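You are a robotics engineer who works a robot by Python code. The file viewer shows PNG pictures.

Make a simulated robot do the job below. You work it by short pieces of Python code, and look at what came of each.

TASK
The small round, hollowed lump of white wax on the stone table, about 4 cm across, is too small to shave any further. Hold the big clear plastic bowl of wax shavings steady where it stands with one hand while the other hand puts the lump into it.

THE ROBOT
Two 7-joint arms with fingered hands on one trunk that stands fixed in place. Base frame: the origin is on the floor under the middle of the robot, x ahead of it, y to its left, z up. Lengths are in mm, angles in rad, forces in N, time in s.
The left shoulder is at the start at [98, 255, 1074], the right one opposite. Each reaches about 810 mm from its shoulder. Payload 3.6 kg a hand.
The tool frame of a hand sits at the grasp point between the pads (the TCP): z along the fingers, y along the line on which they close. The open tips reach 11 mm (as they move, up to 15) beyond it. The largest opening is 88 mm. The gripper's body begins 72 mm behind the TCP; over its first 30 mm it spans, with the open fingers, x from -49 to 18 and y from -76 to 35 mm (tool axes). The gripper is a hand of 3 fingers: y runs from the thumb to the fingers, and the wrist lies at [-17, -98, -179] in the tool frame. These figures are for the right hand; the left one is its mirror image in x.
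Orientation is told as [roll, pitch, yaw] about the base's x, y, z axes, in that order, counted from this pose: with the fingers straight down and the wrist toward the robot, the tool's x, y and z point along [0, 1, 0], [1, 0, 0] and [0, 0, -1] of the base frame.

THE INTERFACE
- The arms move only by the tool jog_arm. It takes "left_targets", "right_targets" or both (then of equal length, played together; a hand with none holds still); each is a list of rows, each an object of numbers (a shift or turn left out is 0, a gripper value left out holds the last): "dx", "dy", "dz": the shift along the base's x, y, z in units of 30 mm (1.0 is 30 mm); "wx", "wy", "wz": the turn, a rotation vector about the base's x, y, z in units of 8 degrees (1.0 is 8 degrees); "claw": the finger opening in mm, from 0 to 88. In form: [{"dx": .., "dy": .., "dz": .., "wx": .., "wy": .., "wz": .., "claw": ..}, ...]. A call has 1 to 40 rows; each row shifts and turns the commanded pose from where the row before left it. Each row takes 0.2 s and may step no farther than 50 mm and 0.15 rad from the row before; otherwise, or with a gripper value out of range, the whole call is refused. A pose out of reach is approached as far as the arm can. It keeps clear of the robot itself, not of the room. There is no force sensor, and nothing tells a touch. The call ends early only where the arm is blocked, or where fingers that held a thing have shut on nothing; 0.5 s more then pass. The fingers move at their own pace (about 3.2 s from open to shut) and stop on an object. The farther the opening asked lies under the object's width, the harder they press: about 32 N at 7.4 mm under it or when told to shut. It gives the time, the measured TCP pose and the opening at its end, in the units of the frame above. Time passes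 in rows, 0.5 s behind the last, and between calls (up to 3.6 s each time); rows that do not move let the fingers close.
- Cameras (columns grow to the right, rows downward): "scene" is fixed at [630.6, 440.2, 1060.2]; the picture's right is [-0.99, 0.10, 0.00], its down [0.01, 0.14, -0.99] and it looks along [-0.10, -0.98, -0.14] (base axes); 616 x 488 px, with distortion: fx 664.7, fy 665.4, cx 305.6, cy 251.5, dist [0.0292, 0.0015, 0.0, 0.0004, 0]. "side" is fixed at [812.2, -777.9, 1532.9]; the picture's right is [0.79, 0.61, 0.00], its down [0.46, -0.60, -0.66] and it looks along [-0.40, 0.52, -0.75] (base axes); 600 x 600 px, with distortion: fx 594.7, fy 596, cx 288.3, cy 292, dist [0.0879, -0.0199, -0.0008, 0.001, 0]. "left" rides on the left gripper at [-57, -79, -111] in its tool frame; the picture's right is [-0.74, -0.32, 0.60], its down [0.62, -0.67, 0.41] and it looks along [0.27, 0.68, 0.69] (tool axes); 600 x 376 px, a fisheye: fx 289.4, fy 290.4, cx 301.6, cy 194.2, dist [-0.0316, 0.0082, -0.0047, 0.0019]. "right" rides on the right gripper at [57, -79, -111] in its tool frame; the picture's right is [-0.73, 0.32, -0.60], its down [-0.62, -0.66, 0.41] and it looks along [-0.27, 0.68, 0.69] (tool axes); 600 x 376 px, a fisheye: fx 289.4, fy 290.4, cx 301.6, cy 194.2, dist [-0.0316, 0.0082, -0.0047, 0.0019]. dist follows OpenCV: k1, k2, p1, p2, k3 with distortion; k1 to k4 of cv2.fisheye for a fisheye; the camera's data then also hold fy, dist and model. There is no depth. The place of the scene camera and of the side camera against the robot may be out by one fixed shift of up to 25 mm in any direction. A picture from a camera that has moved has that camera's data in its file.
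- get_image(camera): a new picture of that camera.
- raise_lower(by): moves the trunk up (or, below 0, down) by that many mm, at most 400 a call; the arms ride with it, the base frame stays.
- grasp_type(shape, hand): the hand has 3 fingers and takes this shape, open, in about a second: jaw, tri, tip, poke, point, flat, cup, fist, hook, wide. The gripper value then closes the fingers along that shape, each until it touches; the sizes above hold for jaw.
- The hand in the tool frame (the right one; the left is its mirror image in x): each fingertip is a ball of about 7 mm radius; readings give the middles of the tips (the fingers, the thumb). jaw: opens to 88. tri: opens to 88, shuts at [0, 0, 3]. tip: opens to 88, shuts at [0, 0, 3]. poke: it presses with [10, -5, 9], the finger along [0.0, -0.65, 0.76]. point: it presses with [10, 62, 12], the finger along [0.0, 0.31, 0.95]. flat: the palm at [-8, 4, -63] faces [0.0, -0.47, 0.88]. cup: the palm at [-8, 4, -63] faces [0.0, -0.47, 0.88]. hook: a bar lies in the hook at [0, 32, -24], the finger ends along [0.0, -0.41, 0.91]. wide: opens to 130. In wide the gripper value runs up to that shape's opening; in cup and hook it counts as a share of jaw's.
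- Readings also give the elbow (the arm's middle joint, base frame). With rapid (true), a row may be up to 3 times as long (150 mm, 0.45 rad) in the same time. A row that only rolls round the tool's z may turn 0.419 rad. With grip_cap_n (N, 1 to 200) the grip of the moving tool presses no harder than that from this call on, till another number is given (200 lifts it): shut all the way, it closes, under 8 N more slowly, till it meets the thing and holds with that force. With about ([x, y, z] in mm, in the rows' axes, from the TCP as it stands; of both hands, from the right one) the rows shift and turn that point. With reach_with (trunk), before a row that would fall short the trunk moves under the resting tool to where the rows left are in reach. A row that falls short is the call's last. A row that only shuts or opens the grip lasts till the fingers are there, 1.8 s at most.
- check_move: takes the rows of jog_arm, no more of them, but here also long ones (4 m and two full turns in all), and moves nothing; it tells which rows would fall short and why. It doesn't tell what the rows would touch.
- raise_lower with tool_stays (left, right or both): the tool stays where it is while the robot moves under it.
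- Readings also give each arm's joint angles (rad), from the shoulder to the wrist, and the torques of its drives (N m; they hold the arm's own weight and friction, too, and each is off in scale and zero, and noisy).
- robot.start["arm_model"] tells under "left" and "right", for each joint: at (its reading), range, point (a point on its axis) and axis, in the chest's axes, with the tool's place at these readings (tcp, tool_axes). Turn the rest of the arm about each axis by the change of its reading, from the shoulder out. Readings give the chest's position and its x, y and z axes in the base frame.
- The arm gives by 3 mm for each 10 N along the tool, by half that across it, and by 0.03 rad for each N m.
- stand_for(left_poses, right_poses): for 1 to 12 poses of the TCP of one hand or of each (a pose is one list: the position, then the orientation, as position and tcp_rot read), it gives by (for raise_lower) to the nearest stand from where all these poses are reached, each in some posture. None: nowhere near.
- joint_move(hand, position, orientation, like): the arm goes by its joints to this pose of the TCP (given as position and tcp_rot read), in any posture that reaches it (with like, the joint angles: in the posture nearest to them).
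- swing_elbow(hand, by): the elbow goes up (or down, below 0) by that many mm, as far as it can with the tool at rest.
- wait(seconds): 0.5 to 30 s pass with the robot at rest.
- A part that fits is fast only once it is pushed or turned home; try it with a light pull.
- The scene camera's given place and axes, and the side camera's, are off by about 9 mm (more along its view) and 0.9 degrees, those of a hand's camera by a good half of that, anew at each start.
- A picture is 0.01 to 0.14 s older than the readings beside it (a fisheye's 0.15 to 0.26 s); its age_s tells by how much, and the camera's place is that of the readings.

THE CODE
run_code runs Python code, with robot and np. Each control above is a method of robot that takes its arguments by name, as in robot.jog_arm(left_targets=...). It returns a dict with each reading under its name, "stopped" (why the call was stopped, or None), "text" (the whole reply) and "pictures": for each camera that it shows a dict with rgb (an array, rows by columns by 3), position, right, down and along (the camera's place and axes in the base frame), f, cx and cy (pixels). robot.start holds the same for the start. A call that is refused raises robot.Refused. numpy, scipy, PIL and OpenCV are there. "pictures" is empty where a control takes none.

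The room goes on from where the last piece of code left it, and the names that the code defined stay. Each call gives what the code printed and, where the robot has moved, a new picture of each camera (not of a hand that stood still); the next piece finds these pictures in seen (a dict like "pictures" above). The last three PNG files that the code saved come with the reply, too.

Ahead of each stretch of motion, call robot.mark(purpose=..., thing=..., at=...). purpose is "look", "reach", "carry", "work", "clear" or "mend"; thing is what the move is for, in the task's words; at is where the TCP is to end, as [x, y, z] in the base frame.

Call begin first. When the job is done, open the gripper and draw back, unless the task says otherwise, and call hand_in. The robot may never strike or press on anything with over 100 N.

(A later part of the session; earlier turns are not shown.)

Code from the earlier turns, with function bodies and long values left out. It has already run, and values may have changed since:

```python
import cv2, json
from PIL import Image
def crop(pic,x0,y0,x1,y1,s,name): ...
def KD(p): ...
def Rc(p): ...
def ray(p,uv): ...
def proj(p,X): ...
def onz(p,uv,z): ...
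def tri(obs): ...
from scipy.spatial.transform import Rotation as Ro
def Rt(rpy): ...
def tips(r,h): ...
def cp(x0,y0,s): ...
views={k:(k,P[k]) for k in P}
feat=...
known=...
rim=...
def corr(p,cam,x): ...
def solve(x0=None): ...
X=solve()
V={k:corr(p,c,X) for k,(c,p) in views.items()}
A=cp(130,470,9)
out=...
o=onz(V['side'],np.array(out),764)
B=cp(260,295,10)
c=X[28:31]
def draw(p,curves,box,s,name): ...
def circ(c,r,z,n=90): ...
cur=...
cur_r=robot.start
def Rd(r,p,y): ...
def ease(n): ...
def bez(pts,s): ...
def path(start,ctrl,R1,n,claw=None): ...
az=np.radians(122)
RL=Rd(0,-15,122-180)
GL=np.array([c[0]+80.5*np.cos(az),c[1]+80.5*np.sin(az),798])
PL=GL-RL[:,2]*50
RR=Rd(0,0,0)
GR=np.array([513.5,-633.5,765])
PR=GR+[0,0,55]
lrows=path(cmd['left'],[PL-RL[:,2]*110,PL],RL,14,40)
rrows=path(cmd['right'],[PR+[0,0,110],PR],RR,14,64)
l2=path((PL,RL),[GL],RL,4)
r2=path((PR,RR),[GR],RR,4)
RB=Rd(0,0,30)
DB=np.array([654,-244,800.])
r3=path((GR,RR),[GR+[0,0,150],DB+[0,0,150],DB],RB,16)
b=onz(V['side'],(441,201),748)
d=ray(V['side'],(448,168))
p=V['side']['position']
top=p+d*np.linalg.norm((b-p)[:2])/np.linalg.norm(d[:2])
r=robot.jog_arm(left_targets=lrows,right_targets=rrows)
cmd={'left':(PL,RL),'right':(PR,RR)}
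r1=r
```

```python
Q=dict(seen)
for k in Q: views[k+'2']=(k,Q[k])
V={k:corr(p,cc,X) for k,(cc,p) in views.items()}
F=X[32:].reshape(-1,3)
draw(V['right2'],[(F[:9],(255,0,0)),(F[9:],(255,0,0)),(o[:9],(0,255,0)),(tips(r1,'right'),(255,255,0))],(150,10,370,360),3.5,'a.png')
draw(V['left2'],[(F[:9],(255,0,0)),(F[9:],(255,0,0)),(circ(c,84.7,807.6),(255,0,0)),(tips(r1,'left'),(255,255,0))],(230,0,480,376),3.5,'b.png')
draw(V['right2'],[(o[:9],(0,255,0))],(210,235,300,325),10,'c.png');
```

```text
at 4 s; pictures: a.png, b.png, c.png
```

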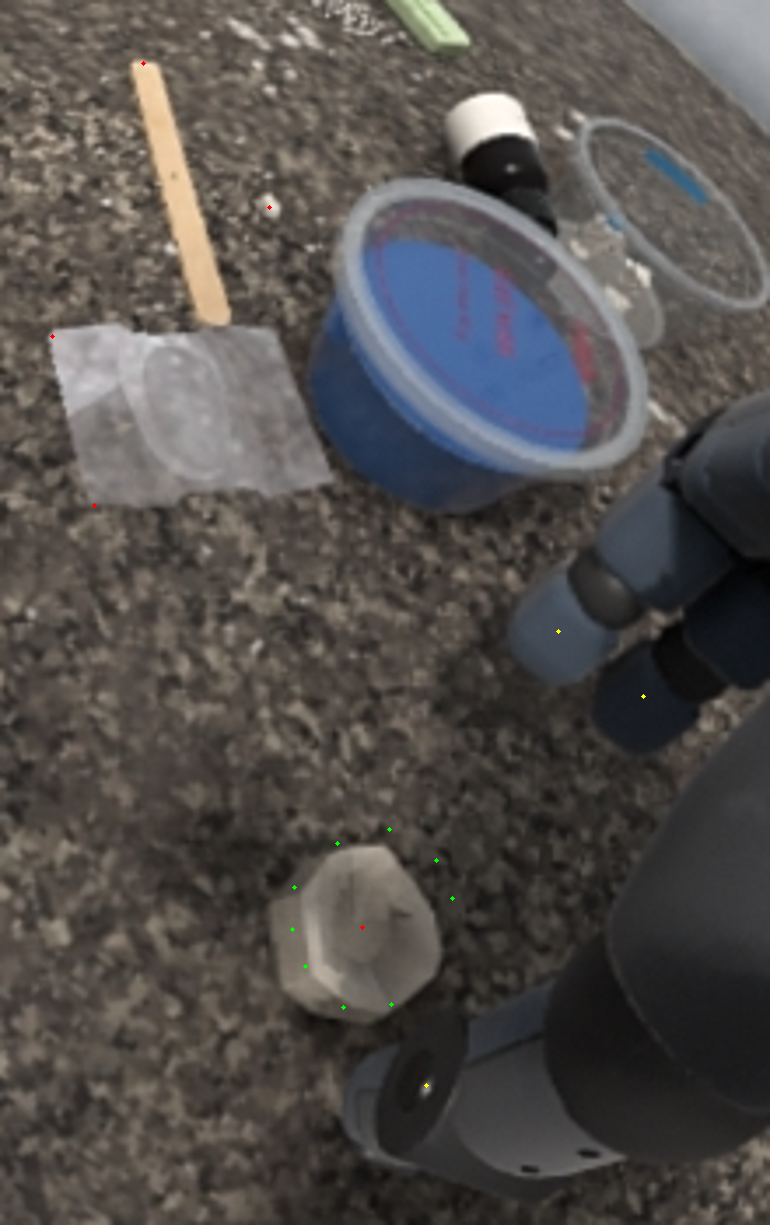

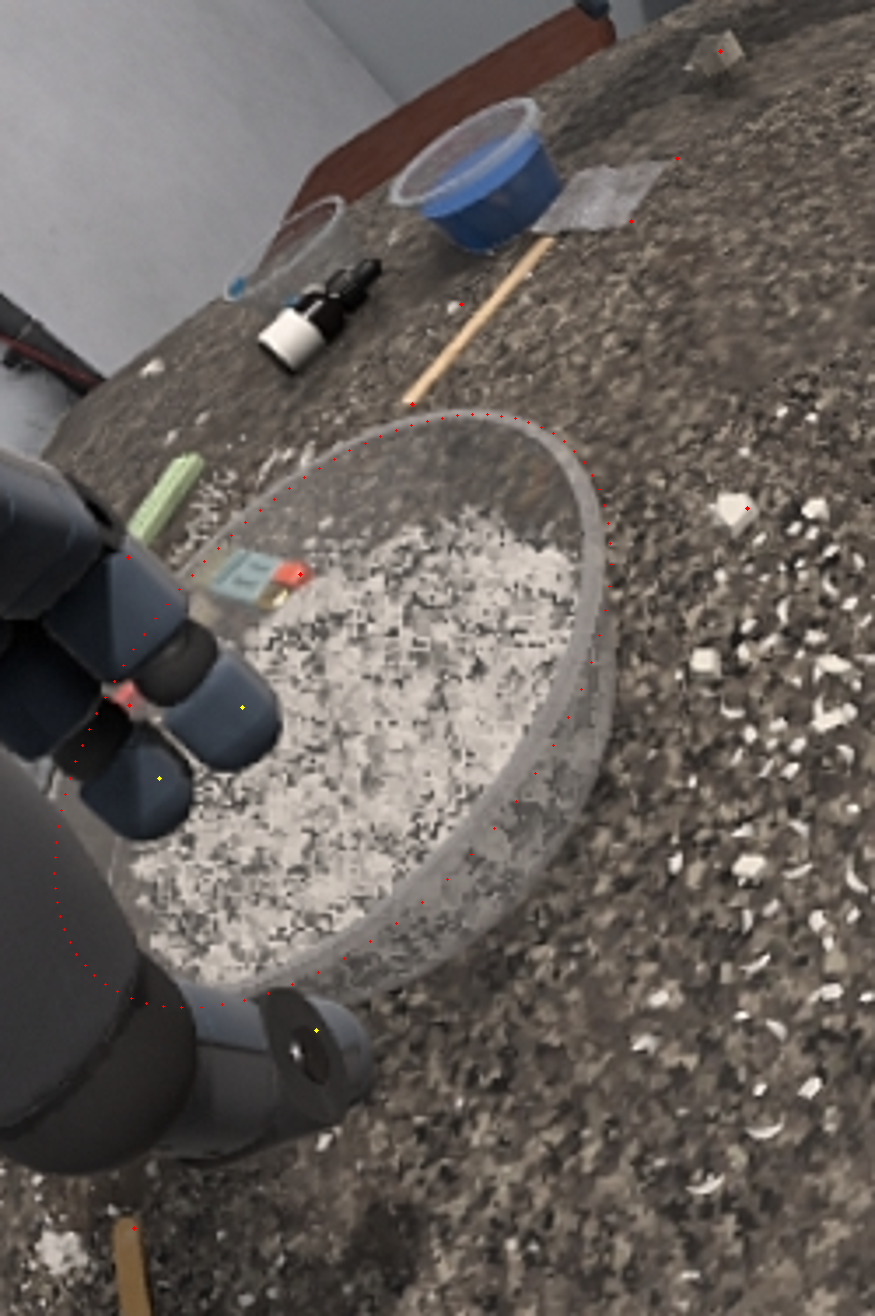

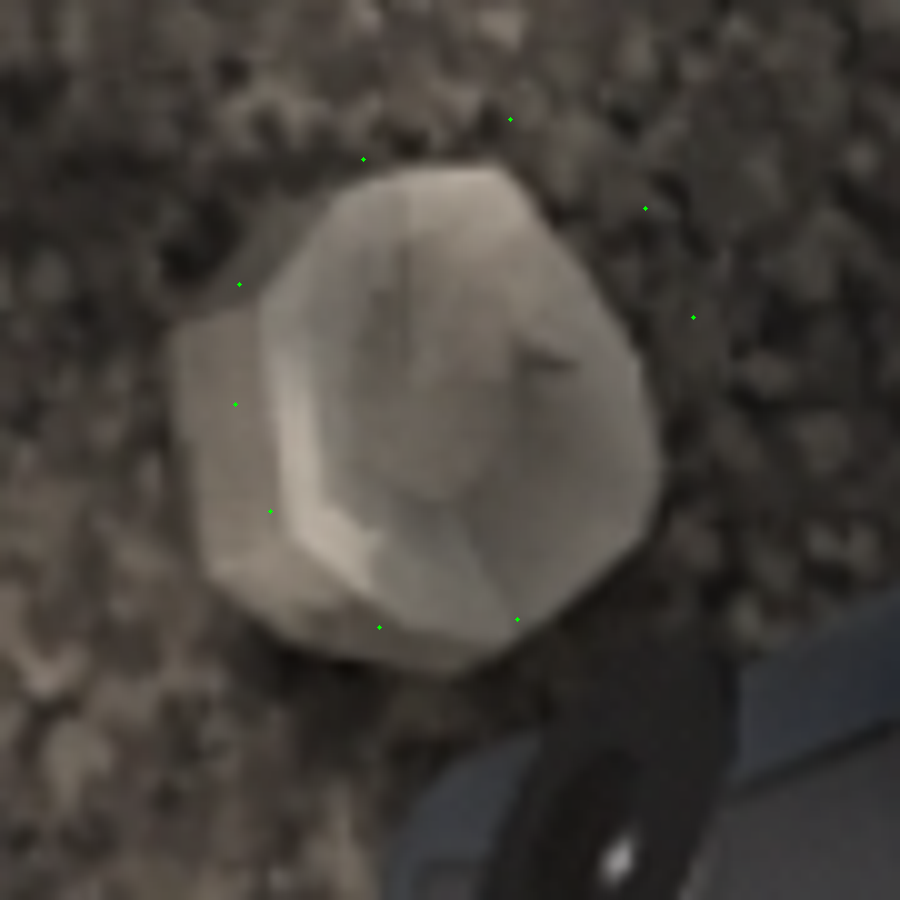

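```python
R2=cp(150,10,3.5);L2=cp(230,0,3.5);R3=cp(210,235,10)
feat['stickA'][1].update(right2=R2(144,63),left2=L2(408,403))
feat['crumb2'][1].update(right2=R2(268,206),left2=L2(454,307))
feat['crumb'][1].update(left2=L2(734,511))
feat['foil1'][1].update(right2=R2(52,332),left2=L2(623,226))
feat['foil2'][1].update(right2=R2(92,503),left2=L2(668,161))
feat['orange'][1].update(left2=L2(292,574))
feat['red'][1].update(left2=L2(124,694))
feat['stickB1'][1].update(left2=L2(125,1219))
feat['lump'][1].update(right2=R2(355,934),left2=L2(716,54))
rim['left2']=[L2(*a) for a in [(215,545),(300,472),(400,424),(470,412),(540,432),(580,480),(597,560),(580,650),(535,750),(470,830),(400,900),(320,955),(240,992)]]
T=tips(r1,'right');known+=[('right2',T[0],R2(558,635)),('right2',T[1],R2(641,704))]
T=tips(r1,'left');known+=[('left2',T[0],L2(232,718)),('left2',T[1],L2(145,790))]
X=solve(); c=X[28:31]
V={k:corr(p,cc,X) for k,(cc,p) in views.items()}
for a,b in [((258,360),(648,535)),((272,288),(495,645)),((335,243),(385,600)),((385,233),(290,525)),((438,243),(290,525)),((487,315),(262,310)),((496,400),(350,185)),((440,472),(500,170)),((380,490),(500,170)),((380,490),(640,365)),((318,465),(640,365)),((318,465),(662,465))]:
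    print(a,b,tri([(V['side'],A(*a)),(V['right2'],R3(*b))]))
for b in [(172,330),(205,575),(290,645),(450,678),(255,205)]: print(b,onz(V['right2'],R3(*b),753))
crop(Q['left'],415,0,455,32,20,'a.png');crop(Q['side'],130,470,230,560,9,'b.png');
```

```text
rms 0.6479604482498483 max 2.632277305292819
[[2.49, 0.96, 21.06, 0.47, -0.55, 0.33], [4.07, -0.44, -0.14, 0.04, 0.05, -0.1], [2.17, 0.19, 1.36, -0.03, -0.1, -0.23], [-1.62, 1.14, 4.43, -0.07, -0.07, 0.24]] [-1.4 -2.8 -9.7]
table 749.6226247442008 0.9687817443422935 rim [ 649.  -238.1  809.5   84.4] [0.7 0.7 0.7 0.3]
stickA [ 692.5 -439.7  751.4] [0.9 0.9 0.9]
crumb [ 553.3 -304.6  752.3] [0.7 0.9 0.9]
stickB1 [ 715.5 -112.   752.1] [1.1 0.9 1.1]
stickB2 [652.1 -18.  751.9] [1.4 1.5 2. ]
orange [ 723.8 -346.7  758.2] [0.9 1.  1. ]
red [ 808.7 -312.7  758.2] [1.2 1.3 1.5]
green [ 865.5 -421.6  758. ] [1.3 1.2 1.6]
crumb2 [ 676.4 -508.8  750.7] [0.9 0.9 0.9]
handle [ 713.2 -151.6  827.7] [0.9 1.1 0.9]
foil1 [ 583.7 -503.7  752.2] [0.8 0.8 0.9]
foil2 [ 554.8 -541.1  753.8] [0.8 0.8 0.9]
lump [ 511.9 -633.9  759.5] [1.2 1.3 1.8]
(258, 360) (648, 535) (array([ 505.7, -645.7,  776.7]), [array([ 0.8, -0.2]), array([0.7, 1.3])])
(272, 288) (495, 645) (array([ 496.6, -638.9,  772.9]), [array([-1.3,  0.3]), array([-1.2, -2.5])])
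(335, 243) (385, 600) (array([ 497. , -630.3,  770.7]), [array([-2.9,  0.8]), array([-2.7, -5.4])])
(385, 233) (290, 525) (array([ 499.6, -624.2,  765.7]), [array([-3. ,  0.9]), array([-2.8, -5.5])])
(438, 243) (290, 525) (array([ 503.1, -622.6,  761.6]), [array([-5.6,  1.7]), array([ -5. , -10.2])])
(487, 315) (262, 310) (array([ 515.7, -620.3,  753.3]), [array([-1.9,  0.8]), array([-1.8, -3.4])])
(496, 400) (350, 185) (array([ 526.6, -624.9,  752.2]), [array([ 0.7, -0.3]), array([0.7, 1.1])])
(440, 472) (500, 170) (array([ 530.7, -635.2,  757.3]), [array([ 3. , -1.3]), array([2.8, 4.7])])
(380, 490) (500, 170) (array([ 528.2, -638.5,  758.5]), [array([ 6.2, -2.7]), array([5.9, 9.8])])
(380, 490) (640, 365) (array([ 524.8, -646.2,  760.4]), [array([-0.3,  0.1]), array([-0.2, -0.5])])
(318, 465) (640, 365) (array([ 519.8, -647. ,  766.2]), [array([ 2.7, -0.9]), array([2.4, 4.3])])
(318, 465) (662, 465) (array([ 517.2, -649.4,  764.3]), [array([-0.,  0.]), array([ 0. , -0.1])])
(172, 330) [ 509.4 -617.8  753. ]
(205, 575) [ 496.  -627.9  753. ]
(290, 645) [ 495.2 -635.3  753. ]
(450, 678) [ 499.6 -646.7  753. ]
(255, 205) [ 520.8 -618.6  753. ]
at 4 s; pictures: a.png, b.png
```

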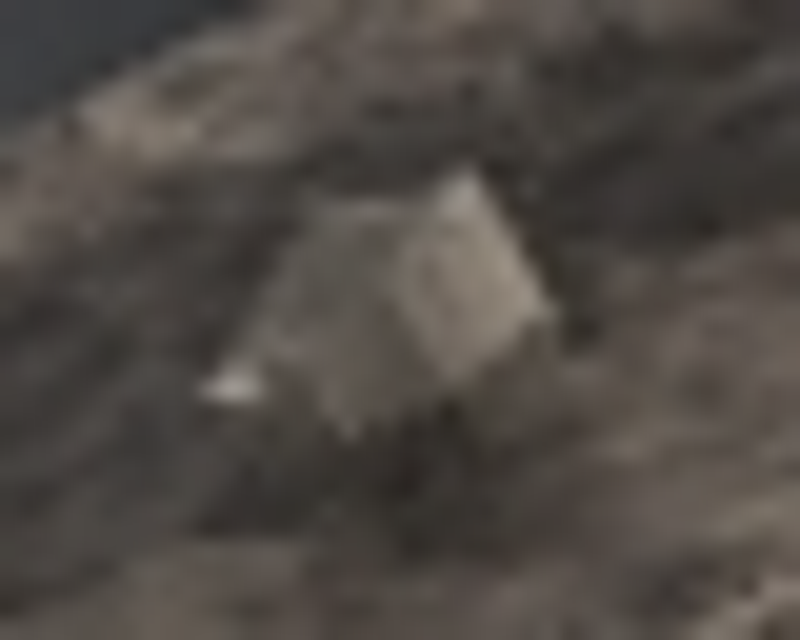

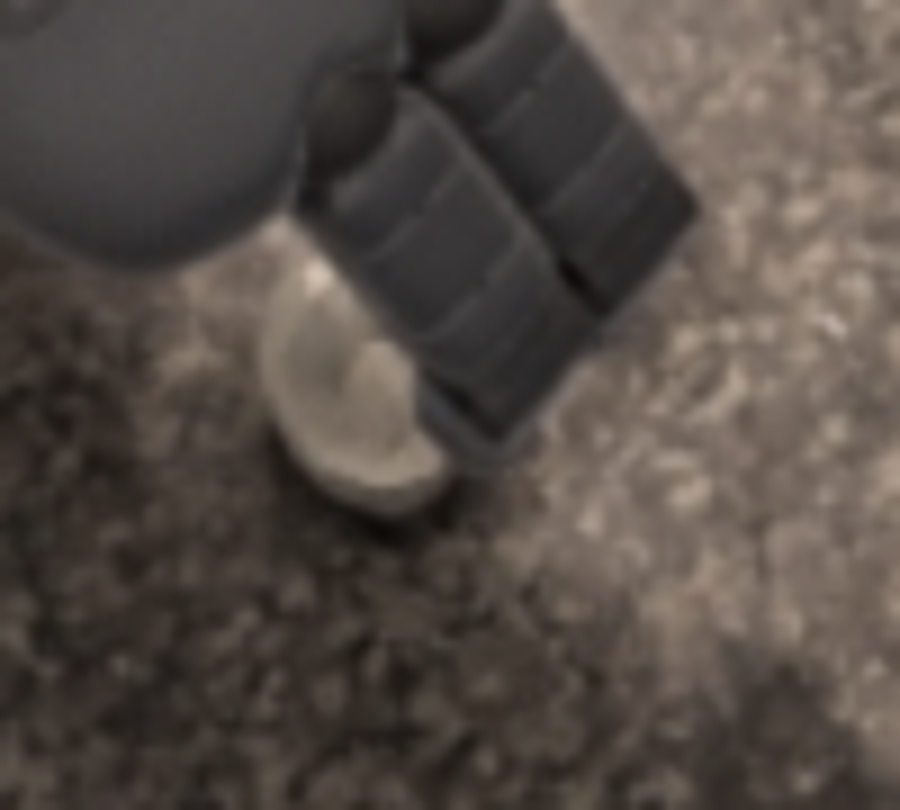

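```python
sil={'scene':[B(*a) for a in [(292,345),(310,322),(365,285),(400,266),(440,285),(480,275),(502,275),(502,375),(470,405),(432,425),(365,422),(298,400)]],
'side':[A(*a) for a in [(258,360),(272,288),(335,243),(385,233),(438,243),(487,315),(498,400),(480,450),(440,497),(385,515),(325,485),(280,425)]],
'right2':[R3(*a) for a in [(500,168),(640,365),(662,465),(648,535),(495,650),(450,678),(290,645),(205,575),(170,330),(255,205),(350,178),(420,163)]]}
xs=np.arange(490,537,2.);ys=np.arange(-656,-611,2.);zs=np.arange(746,782,1.)
G=np.stack(np.meshgrid(xs,ys,zs,indexing='ij'),-1);ok=np.ones(G.shape[:3],bool)
for k,s in sil.items():
    u=proj(V[k],G.reshape(-1,3));s=np.array(s,np.float32)
    ok&=np.array([cv2.pointPolygonTest(s,(float(a),float(b)),True)>-.3 for a,b in u]).reshape(ok.shape)
print('     '+' '.join('%3d'%x for x in xs))
for j in range(len(ys))[::-1]: print('%4d '%ys[j]+' '.join('%3d'%(zs[ok[i,j]].max()-750) if ok[i,j].any() else '  .' for i in range(len(xs))))
```

```text
490 492 494 496 498 500 502 504 506 508 510 512 514 516 518 520 522 524 526 528 530 532 534 536
-612   .   .   .   .   .   .   .   .   .   .   .   .   .   .   .   .   .   .   .   .   .   .   .   .
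-614   .   .   .   .   .   .   .   .   .   .   .   .   .   .   .   .   .   .   .   .   .   .   .   .
-616   .   .   .   .   .   .   .   .   .   .   .   .   .   .   .   .   .   .   .   .   .   .   .   .
-618   .   .   .   .   .   .   .  12  14  16  19  16  12   8   .   .   .   .   .   .   .   .   .   .
-620   .   .   .   .   .  12  14  16  19  21  24  26  27  25  21  17   .   .   .   .   .   .   .   .
-622   .   .   .   .  11  14  18  21  23  23  24  25  26  25  24  23  19   .   .   .   .   .   .   .
-624   .   .   .   .  14  17  21  23  23  23  24  25  26  24  23  22  21  17  11   .   .   .   .   .
-626   .   .   .   .  17  20  23  23  22  22  24  25  25  24  23  22  20  19  16  10   .   .   .   .
-628   .   .   .  15  19  23  22  22  21  22  23  24  24  23  22  21  20  18  17  14   .   .   .   .
-630   .   .   .  16  20  22  22  21  21  22  23  24  24  23  21  20  19  18  16  15  12   .   .   .
-632   .   .   .  17  21  22  21  21  20  21  22  23  23  22  21  20  18  17  16  14  11   .   .   .
-634   .   .   .  18  21  21  21  20  20  21  22  23  22  21  20  19  18  16  15  12  10   .   .   .
-636   .   .   .  19  21  21  20  20  19  20  21  22  22  21  20  18  17  16  14  11   9   .   .   .
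-638   .   .   .  17  20  20  20  19  19  20  21  22  21  20  19  18  16  15  13  10   7   .   .   .
-640   .   .   .  12  19  19  19  18  19  20  21  22  20  19  18  17  16  14  12   9   .   .   .   .
-642   .   .   .   .  14  19  18  18  18  19  20  21  20  19  18  16  15  14  11   8   .   .   .   .
-644   .   .   .   .   6  16  18  17  18  19  20  20  19  18  17  16  14  13  10   7   .   .   .   .
-646   .   .   .   .   .   .   4  17  17  18  19  20  19  18  16  15  13  11   9   .   .   .   .   .
-648   .   .   .   .   .   .   .   .   .  18  19  19  18  17  15  13  11   9   .   .   .   .   .   .
-650   .   .   .   .   .   .   .   .   .   .   .   .  14  14  13  11   .   .   .   .   .   .   .   .
-652   .   .   .   .   .   .   .   .   .   .   .   .   .   .   .   .   .   .   .   .   .   .   .   .
-654   .   .   .   .   .   .   .   .   .   .   .   .   .   .   .   .   .   .   .   .   .   .   .   .
-656   .   .   .   .   .   .   .   .   .   .   .   .   .   .   .   .   .   .   .   .   .   .   .   .
at 4 s; pictures: none, as the robot has not moved
```

```python
C5=cp(100,330,5)
for nm,k,pts in [('sceneR','scene',[C5(*a) for a in [(925,355),(905,420),(880,485),(830,555),(760,615),(680,660)]]),('sceneL','scene',[C5(*a) for a in [(520,682),(380,665),(290,625),(210,545),(160,460),(140,400)]]),('left2','left2',[L2(*a) for a in [(614,640),(612,720),(590,795),(540,875),(470,940),(400,985)]])]:
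    print(nm,[(z,round(float(np.linalg.norm(onz(V[k],np.array(pts),z)[:,:2]-c[:2],axis=1).min()),1)) for z in [804,800,796,790,780,770,760]])
GL=np.array([c[0]+80*np.cos(az),c[1]+80*np.sin(az),799.5])
RG=Rd(0,0,30);GR=np.array([513,-634,763.5])
cmd={h:(np.array(r1[h+'_position'],float),cmd[h][1]) for h in cmd}
lrows=path(cmd['left'],[GL-RL[:,2]*25,GL],RL,8,24); rrows=path(cmd['right'],[GR+[0,0,30],GR],RG,8,54)
print(GL,robot.check_move(left_targets=lrows,right_targets=rrows)['text'])
```

```text
sceneR [(804, 82.4), (800, 80.0), (796, 79.0), (790, 78.2), (780, 74.9), (770, 70.2), (760, 62.5)]
sceneL [(804, 82.3), (800, 79.6), (796, 78.2), (790, 77.8), (780, 74.6), (770, 68.1), (760, 62.6)]
left2 [(804, 87.8), (800, 85.0), (796, 82.4), (790, 78.7), (780, 73.5), (770, 68.2), (760, 59.9)]
[ 606.6 -170.2  799.5] every row is in reach
left fingertips at the last pose, as now bent (base frame): [[612.0, -197.0, 803.0], [629.0, -187.0, 803.0], [592.0, -147.0, 791.0]]
right fingertips at the last pose, as now bent (base frame): [[542.0, -607.0, 760.0], [552.0, -624.0, 760.0], [478.0, -655.0, 761.0]]
at 4 s; pictures: scene, side
```

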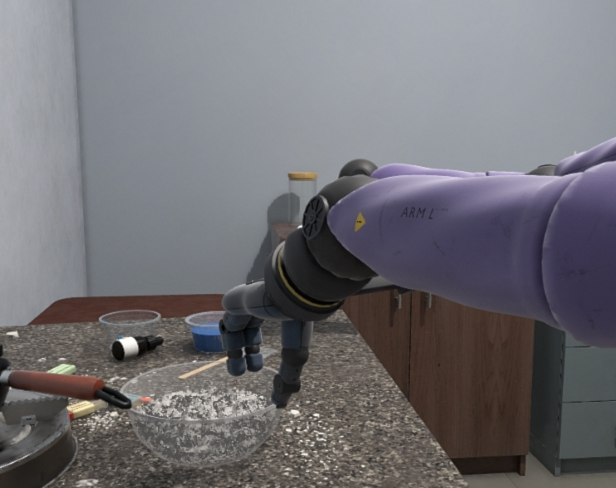

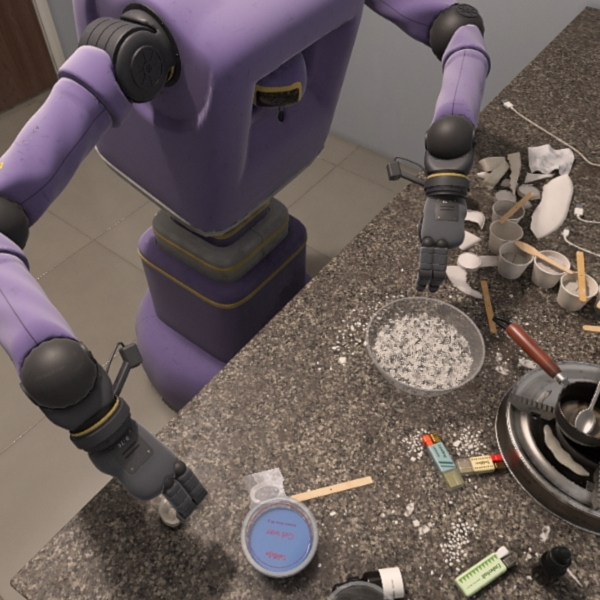

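```python
robot.mark(purpose='reach',thing='big clear plastic bowl (left hand) and lump of white wax (right hand)',at=[float(v) for v in GL])
r=robot.jog_arm(left_targets=lrows,right_targets=rrows);print(r['text']);r2_=r
cmd={'left':(GL,RL),'right':(GR,RG)}
print(tips(r,'left'),tips(r,'right'))
def snap(k): return corr(robot.get_image(camera=k)['pictures'][k],k,X)
pl=snap('left');pr=snap('right')
draw(pl,[(circ(c,84.4,809.5),(255,0,0)),(tips(r,'left'),(255,255,0))],(180,20,480,376),3,'a.png')
draw(pr,[(tips(r,'right'),(255,255,0)),([[513,-634,760]],(255,0,0))],(200,140,400,360),4,'b.png');
```

```text
time: 6.0
left_position: [605.5, -169.1, 800.5]
left_tcp_rot: [-0.004, -0.258, -1.016]
left_opening: 23.6
left_shape: jaw
left_fingertips: [[-10.0, 18.2, 2.8], [9.1, 18.8, 3.1], [0.3, -19.6, 1.5]]
left_joint angles: [1.513, -0.058, -1.581, 1.066, 1.15, -0.552, 0.237]
left_joint torques: [14.95, -1.72, 5.57, 0.79, -0.13, 0.75, 0.01]
left_elbow: [395.9, 208.7, 992.0]
right_position: [514.0, -636.5, 764.6]
right_tcp_rot: [0.006, -0.004, 0.525]
right_opening: 55.2
right_shape: jaw
right_fingertips: [[10.2, 34.6, 3.7], [-9.8, 34.3, 4.3], [-0.2, -35.2, 3.2]]
right_joint angles: [0.723, 1.063, -0.11, 0.864, 1.531, -1.311, -1.148]
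right_joint torques: [8.82, 10.68, 3.17, 2.68, 0.32, 0.2, -0.01]
right_elbow: [201.1, -526.6, 955.3]
left joints allow a turn about the tool's z of: [0.0, -1.396]
right joints allow a turn about the tool's z of: [3.142, -0.175]
trunk travel left (down, up): [-219.0, 538.0]
chest position: [82.2, -1.9, 1078.4]
chest axes: [[0.9781, 0.0004, -0.208], [0.0, 1.0, 0.0018], [0.208, -0.0018, 0.9781]]
[[ 606.6 -189.9  802.5]
 [ 623.2 -180.4  802.3]
 [ 596.  -153.2  794. ]] [[ 538.8 -610.3  761.1]
 [ 548.6 -627.8  760.4]
 [ 483.6 -654.3  761.3]]
at 6 s; pictures: scene, right, left, side, a.png, b.png
```

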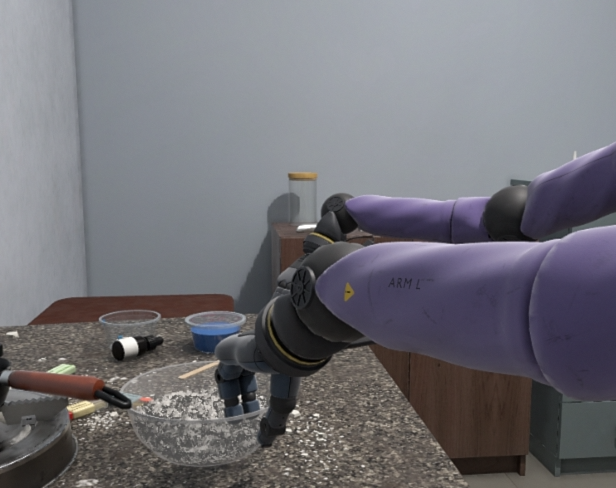

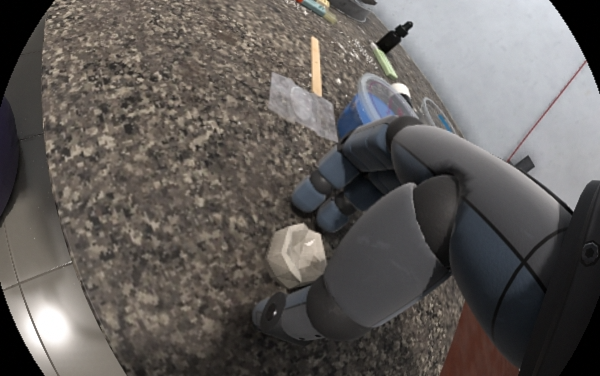

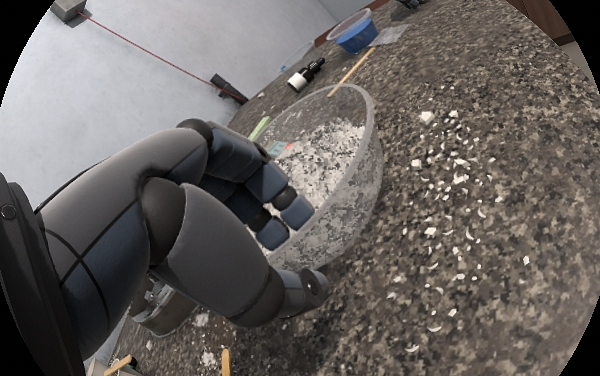

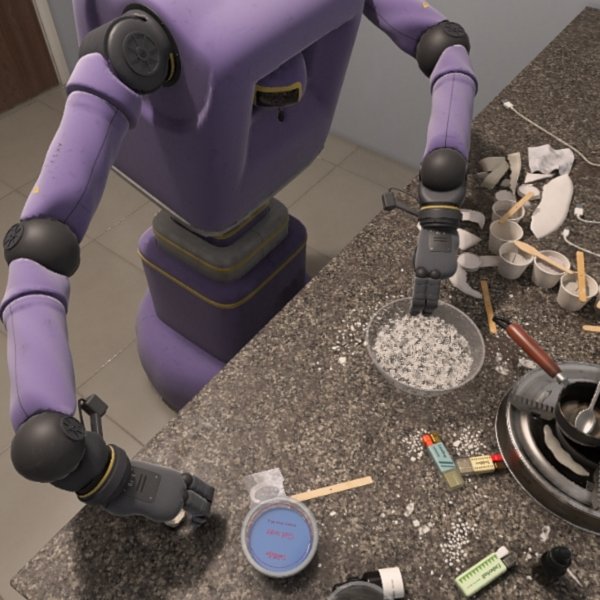

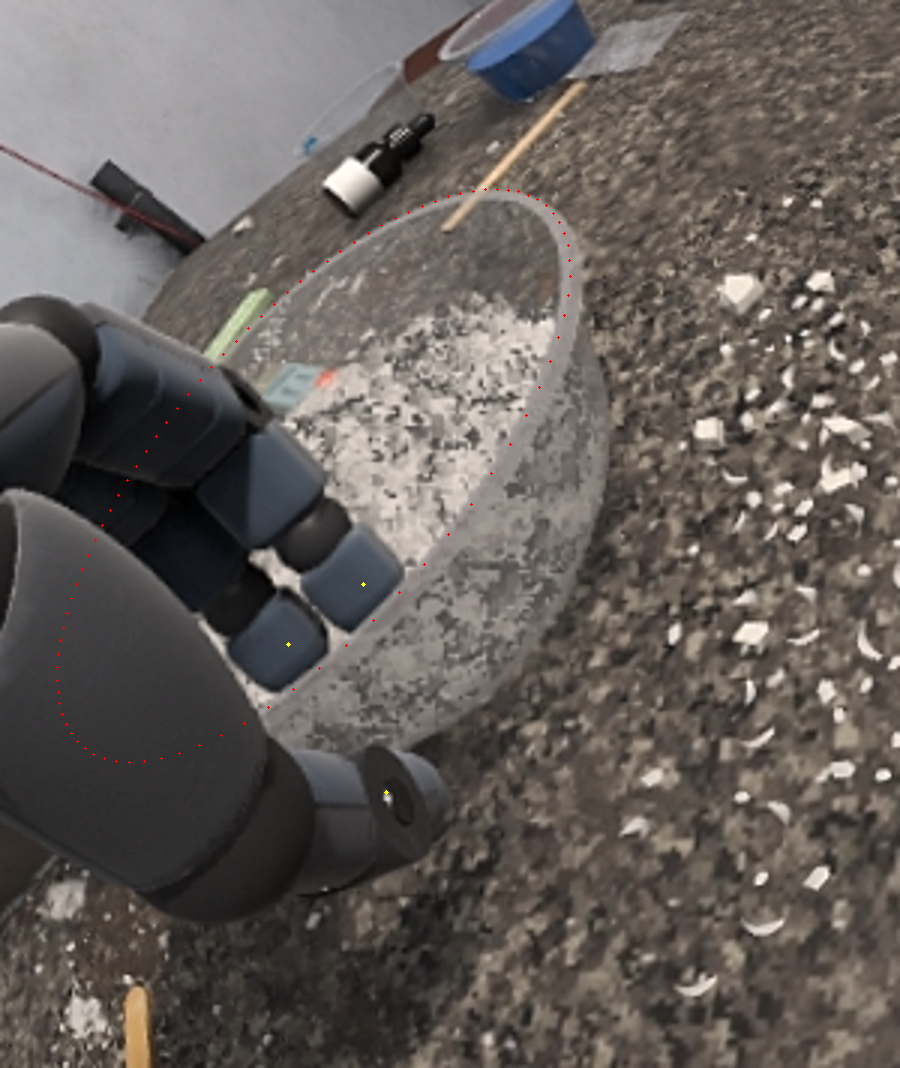

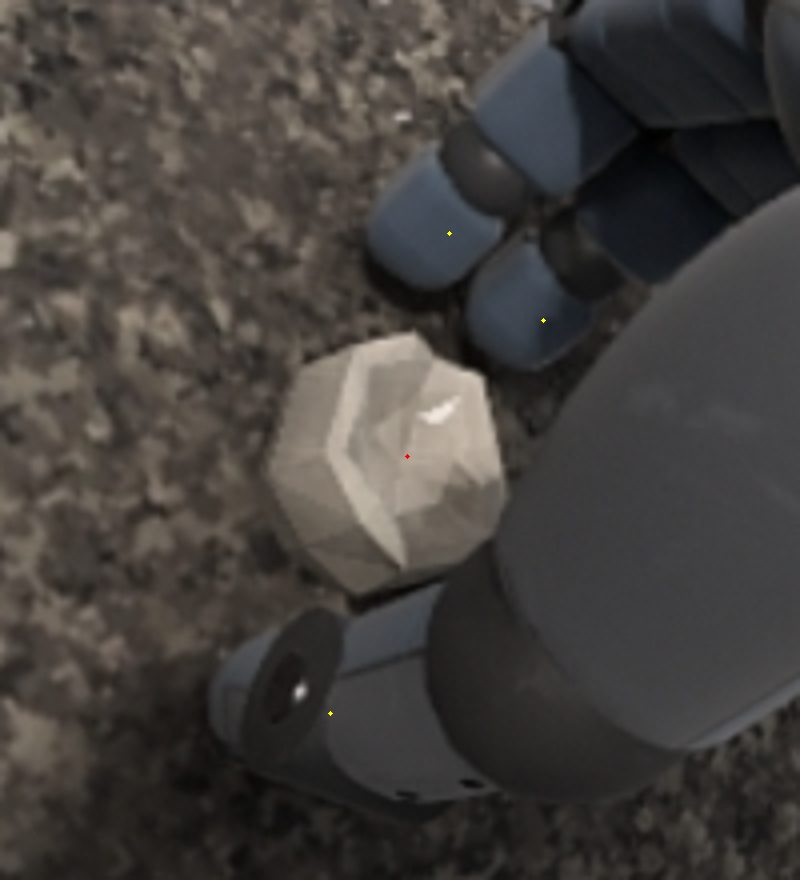

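```python
GL=np.array([606.7,-170.5,798.3]);GR=np.array([513,-634.3,763.6])
robot.mark(purpose='reach',thing='big clear plastic bowl (left hand holds its rim) and lump of white wax (right hand)',at=[float(v) for v in GL])
lrows=path((np.array(r['left_position']),RL),[GL],RL,1,0)+[{'claw':0}]
rrows=path((np.array(r['right_position']),RG),[GR],RG,1,0)+[{'claw':0}]
r=robot.jog_arm(left_targets=lrows,right_targets=rrows,grip_cap_n=10);print(r['text'])
print(tips(r,'left'),tips(r,'right'))
pl=snap('left');pr=snap('right');ps=snap('side')
draw(pl,[(circ(c,84.4,809.5),(255,0,0)),(tips(r,'left'),(255,255,0))],(180,20,480,376),3,'a.png')
draw(pr,[(tips(r,'right'),(255,255,0)),([[513,-634,760]],(255,0,0))],(200,140,400,360),4,'b.png')
draw(ps,[(circ(c,84.4,809.5),(255,0,0))],(350,260,510,410),6,'c.png');
```

```text
time: 6.9
left_position: [607.4, -171.7, 797.9]
left_tcp_rot: [-0.004, -0.26, -1.016]
left_opening: 7.4
left_shape: jaw
left_fingertips: [[-10.1, 9.9, 4.6], [10.7, 9.5, 3.1], [-0.3, -12.5, 1.6]]
left_joint angles: [1.508, -0.068, -1.581, 1.047, 1.157, -0.546, 0.223]
left_joint torques: [15.23, -0.86, 5.19, 0.97, -0.14, 0.42, 0.03]
left_elbow: [397.4, 205.7, 991.6]
right_position: [511.7, -632.4, 762.7]
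right_tcp_rot: [0.006, -0.003, 0.522]
right_opening: 38.9
right_shape: jaw
right_fingertips: [[10.5, 24.0, 3.9], [-10.3, 23.9, 3.8], [0.4, -30.3, 2.7]]
right_joint angles: [0.695, 1.066, -0.099, 0.892, 1.536, -1.302, -1.131]
right_joint torques: [8.57, 11.25, 3.38, 2.63, 0.4, 0.26, -0.01]
right_elbow: [197.3, -523.9, 951.9]
left joints allow a turn about the tool's z of: [0.0, 0.0]
right joints allow a turn about the tool's z of: [3.142, -0.349]
trunk travel left (down, up): [-219.0, 538.0]
chest position: [82.2, -2.0, 1078.4]
chest axes: [[0.9781, 0.0004, -0.2079], [0.0, 1.0, 0.002], [0.2079, -0.0019, 0.9781]]
[[ 604.5 -186.2  796. ]
 [ 621.7 -174.6  797.3]
 [ 601.  -161.9  793.1]] [[ 527.3 -611.3  758.9]
 [ 537.6 -629.4  758.9]
 [ 485.2 -647.1  759.9]]
at 7 s; pictures: scene, right, left, side, a.png, b.png, c.png
```

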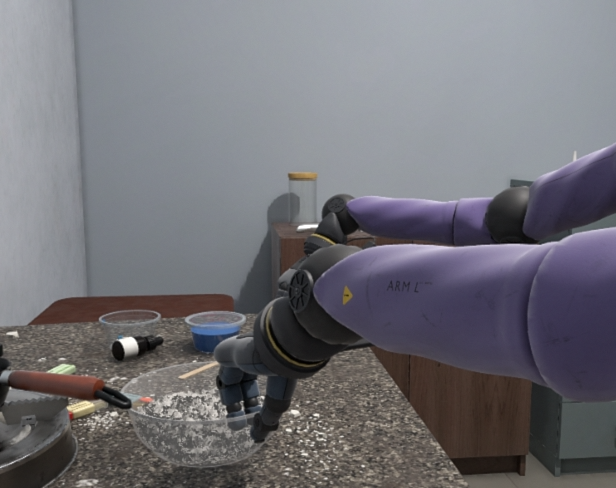

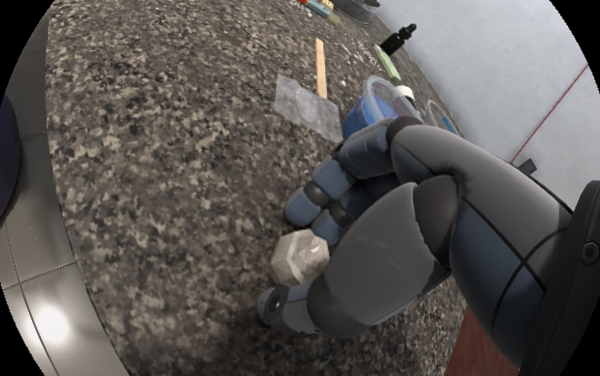

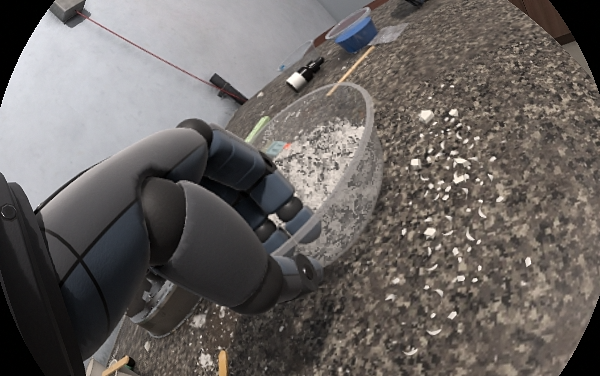

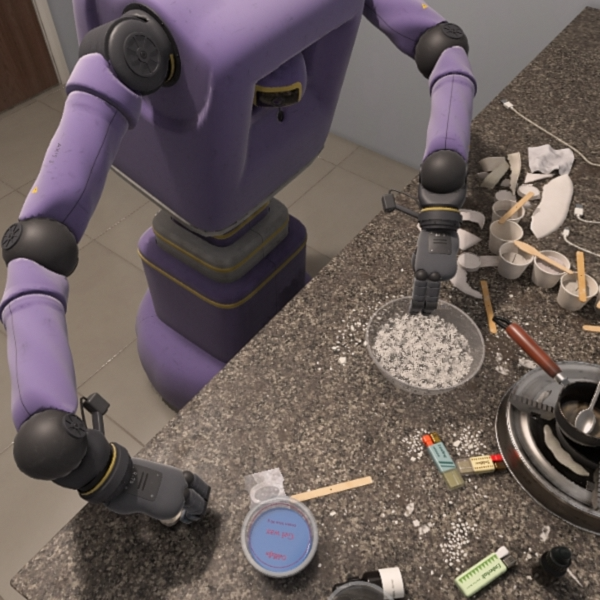

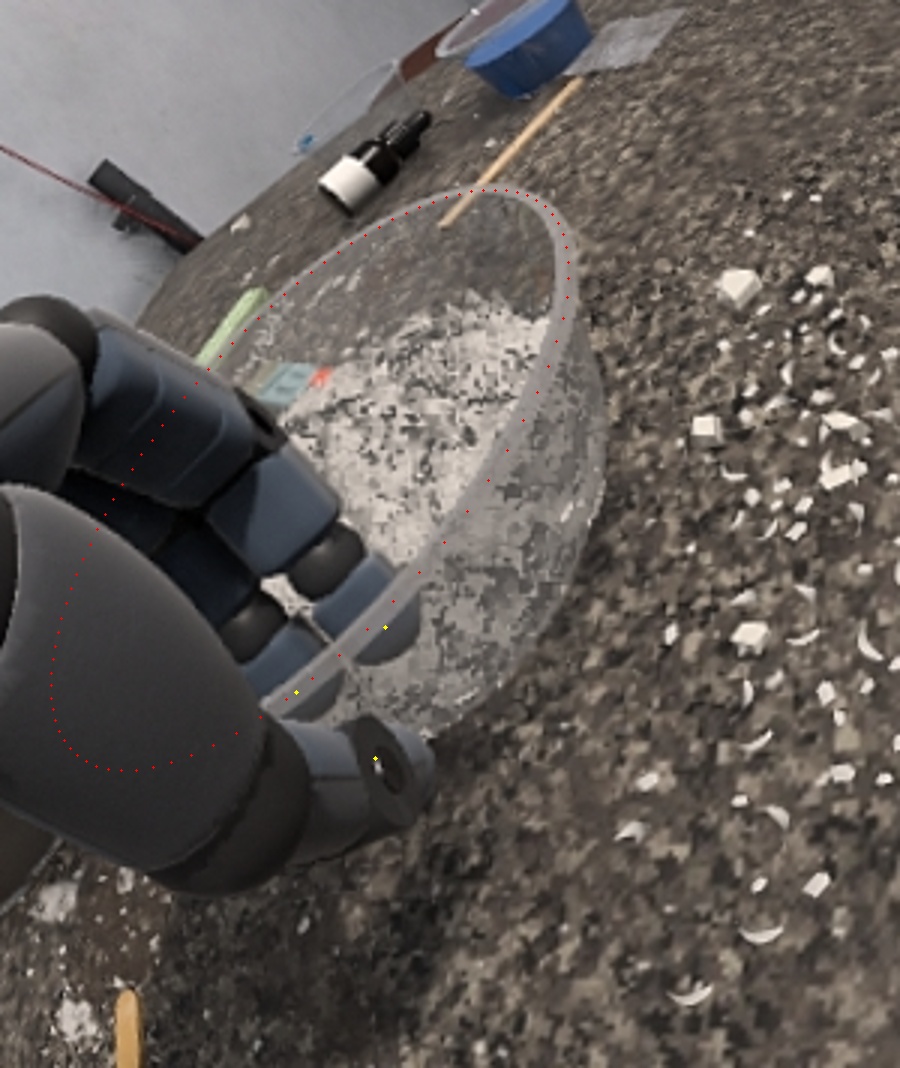

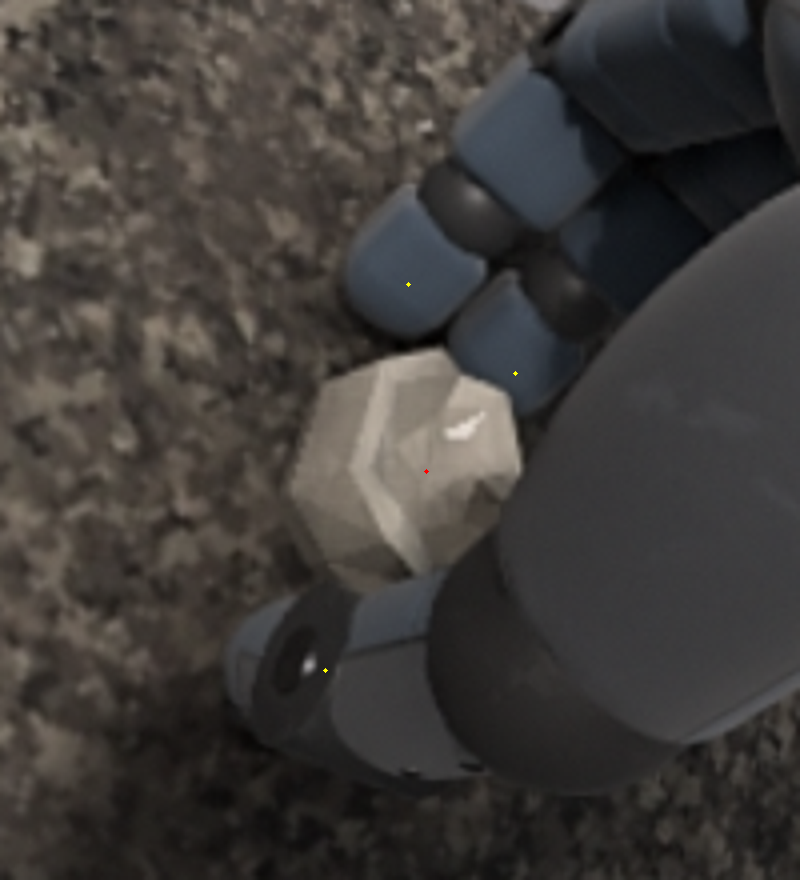

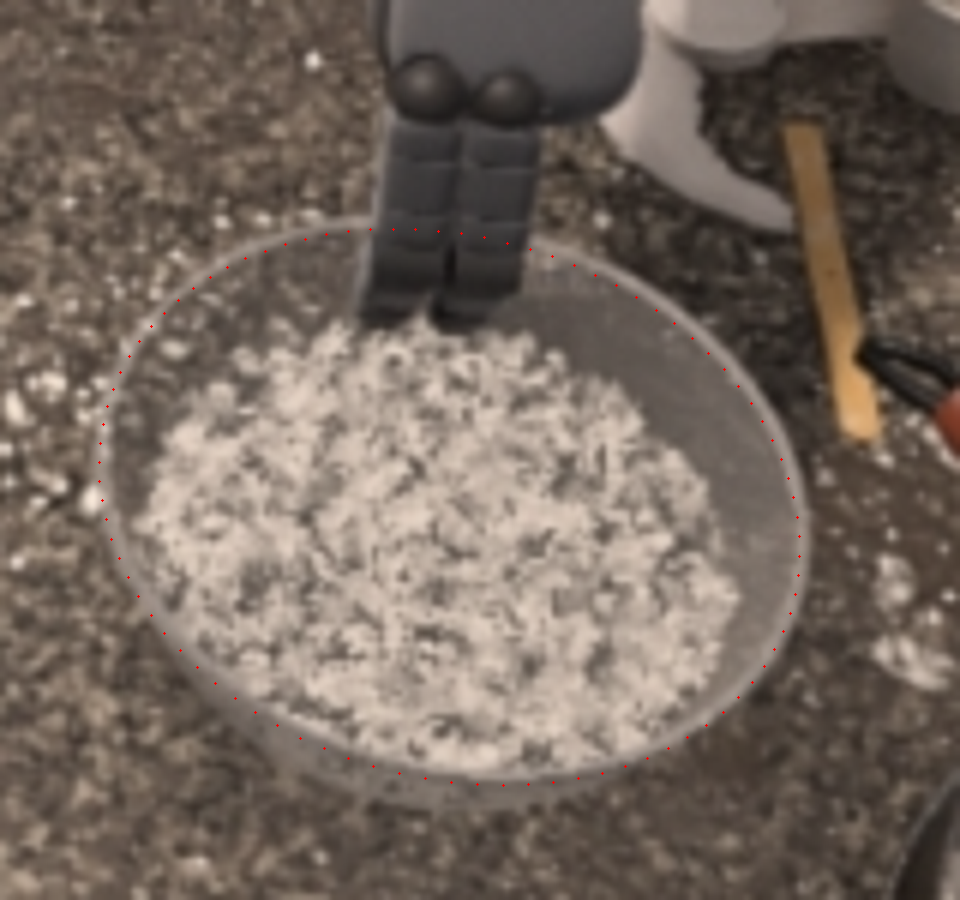

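```python
g=robot.get_image(camera='right');print(g['text'])
pl=snap('left');pr=snap('right');ps=snap('side');pc=snap('scene')
draw(pl,[(circ(c,84.4,809.5),(255,0,0))],(180,20,480,376),3,'a.png')
draw(pr,[([[513,-634,760]],(255,0,0))],(200,140,400,360),4,'b.png')
draw(pc,[(circ(c,84.4,809.5),(255,0,0))],(100,330,330,488),4,'c.png');
def patch(p,cx,cy,z,h=22):
    gx,gy=np.meshgrid(np.arange(-h,h+.1,1.),np.arange(-h,h+.1,1.))
    u=proj(p,np.c_[gx.ravel()+cx,gy.ravel()+cy,np.full(gx.size,z)]).astype(np.float32)
    g=cv2.cvtColor(np.asarray(p['rgb']).astype(np.uint8),cv2.COLOR_RGB2GRAY).astype(np.float32)
    a=cv2.remap(g,u[:,0].reshape(gx.shape),u[:,1].reshape(gx.shape),cv2.INTER_CUBIC)
    a=cv2.GaussianBlur(a,(0,0),1.2)-cv2.GaussianBlur(a,(0,0),6);a-=a.mean();return a/np.linalg.norm(a)
zz=np.arange(765,805,1.)
for a,b in [('side','right'),('left','right'),('left','left2'),('side','left'),('right','left2')]:
    s=[(patch(V[a],652,-245,z)*patch(V[b],652,-245,z)).sum() for z in zz];print(a,b,zz[np.argmax(s)],round(float(max(s)),2))
```

```text
taken
side right 783.0 0.51
left right 784.0 0.52
left left2 784.0 0.42
side left 783.0 0.46
right left2 783.0 0.39
at 7 s; pictures: a.png, b.png, c.png
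```

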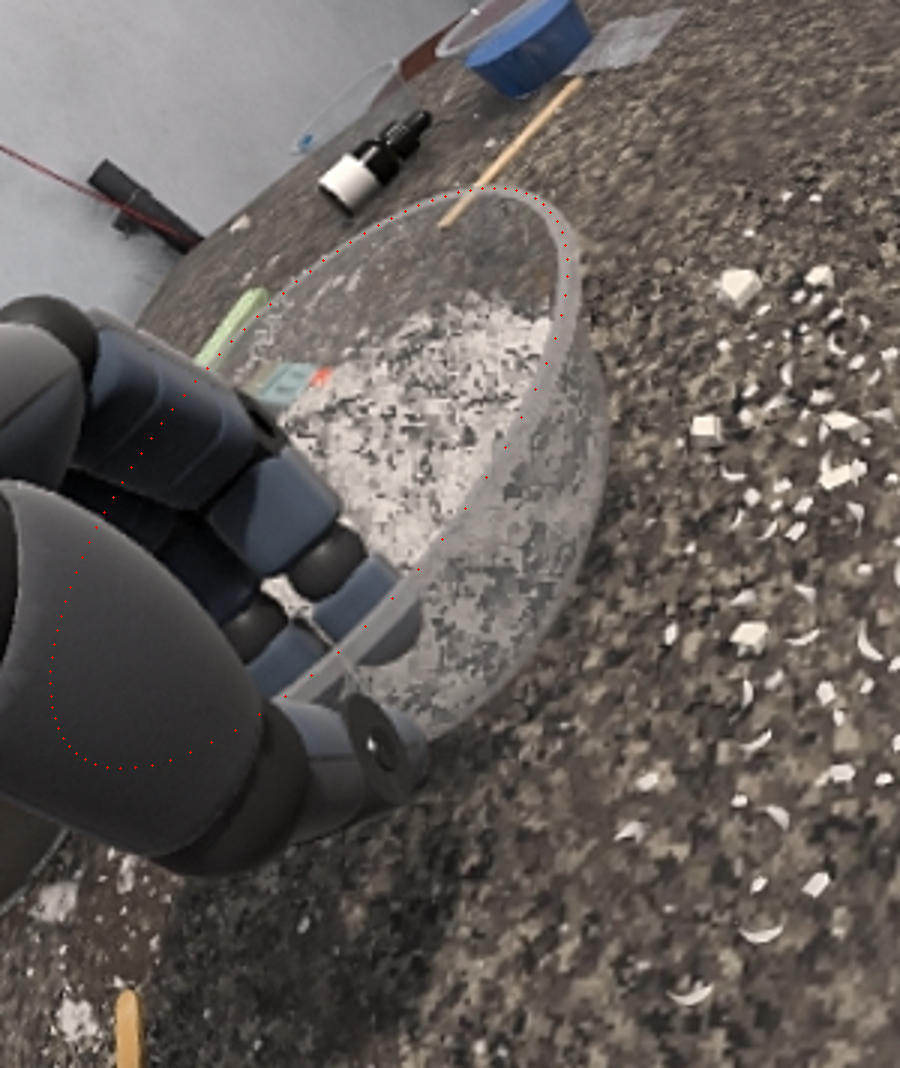

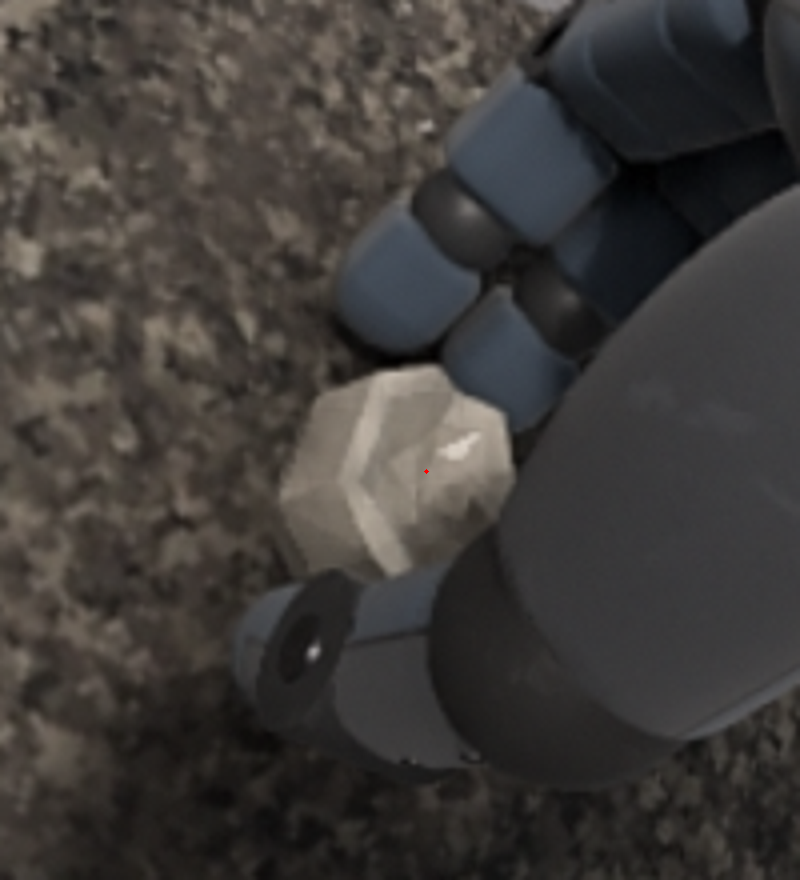

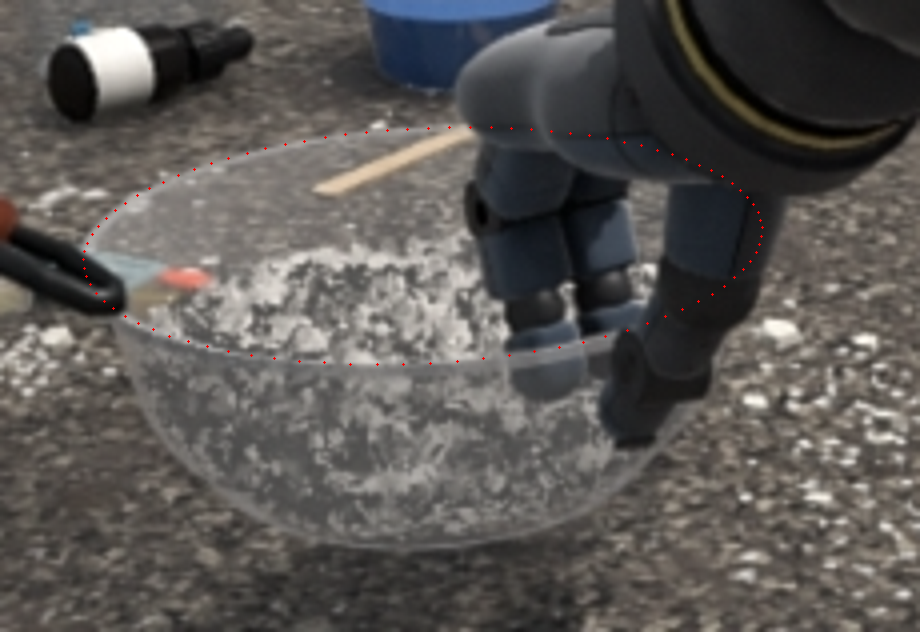

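```python
p0=np.array(r['right_position'],float)
DB=np.array([654,-246,798.5]);UB=DB+[0,0,45]
rrows=path((p0,RG),[p0+[0,0,150],UB+[-15,-40,90],UB],RG,18)
print(max(np.linalg.norm([q['dx'],q['dy'],q['dz']])*30 for q in rrows))
t=robot.check_move(right_targets=rrows)['text'];print(t);assert t.startswith('every row')
robot.mark(purpose='carry',thing='lump of white wax',at=[float(v) for v in DB])
r=robot.jog_arm(right_targets=rrows);print(r['text'])
```

```text
48.79679788959182
every row is in reach
right fingertips at the last pose, as now bent (base frame): [[666.0, -228.0, 840.0], [676.0, -245.0, 840.0], [631.0, -260.0, 841.0]]
time: 11.8
left_position: [607.4, -171.4, 797.4]
left_tcp_rot: [-0.004, -0.26, -1.016]
left_opening: 3.4
left_shape: jaw
left_fingertips: [[-10.3, 9.1, 2.0], [9.4, 9.7, 2.9], [0.0, -4.9, 2.7]]
left_joint angles: [1.508, -0.068, -1.581, 1.047, 1.154, -0.548, 0.227]
left_joint torques: [15.53, -1.24, 5.77, 1.15, -0.12, 0.79, 0.03]
left_elbow: [395.9, 206.2, 990.9]
right_position: [654.7, -245.0, 843.8]
right_tcp_rot: [0.006, -0.003, 0.522]
right_opening: 0.0
right_shape: jaw
right_fingertips: [[10.3, 3.5, 2.3], [-10.5, 2.7, 3.3], [0.6, -6.8, 2.5]]
right_joint angles: [1.096, 0.583, -0.586, 1.496, 0.939, -1.349, -0.04]
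right_joint torques: [14.42, 2.94, 3.95, 2.62, 0.13, 0.65, -0.03]
right_elbow: [323.6, -410.6, 923.7]
right joints allow a turn about the tool's z of: [1.571, -1.222]
trunk travel left (down, up): [-219.0, 538.0]
chest position: [84.4, -0.2, 1077.7]
chest axes: [[0.978, 0.0002, -0.2086], [0.0, 1.0, 0.001], [0.2086, -0.001, 0.978]]
at 12 s; pictures: scene, right, left, side
```

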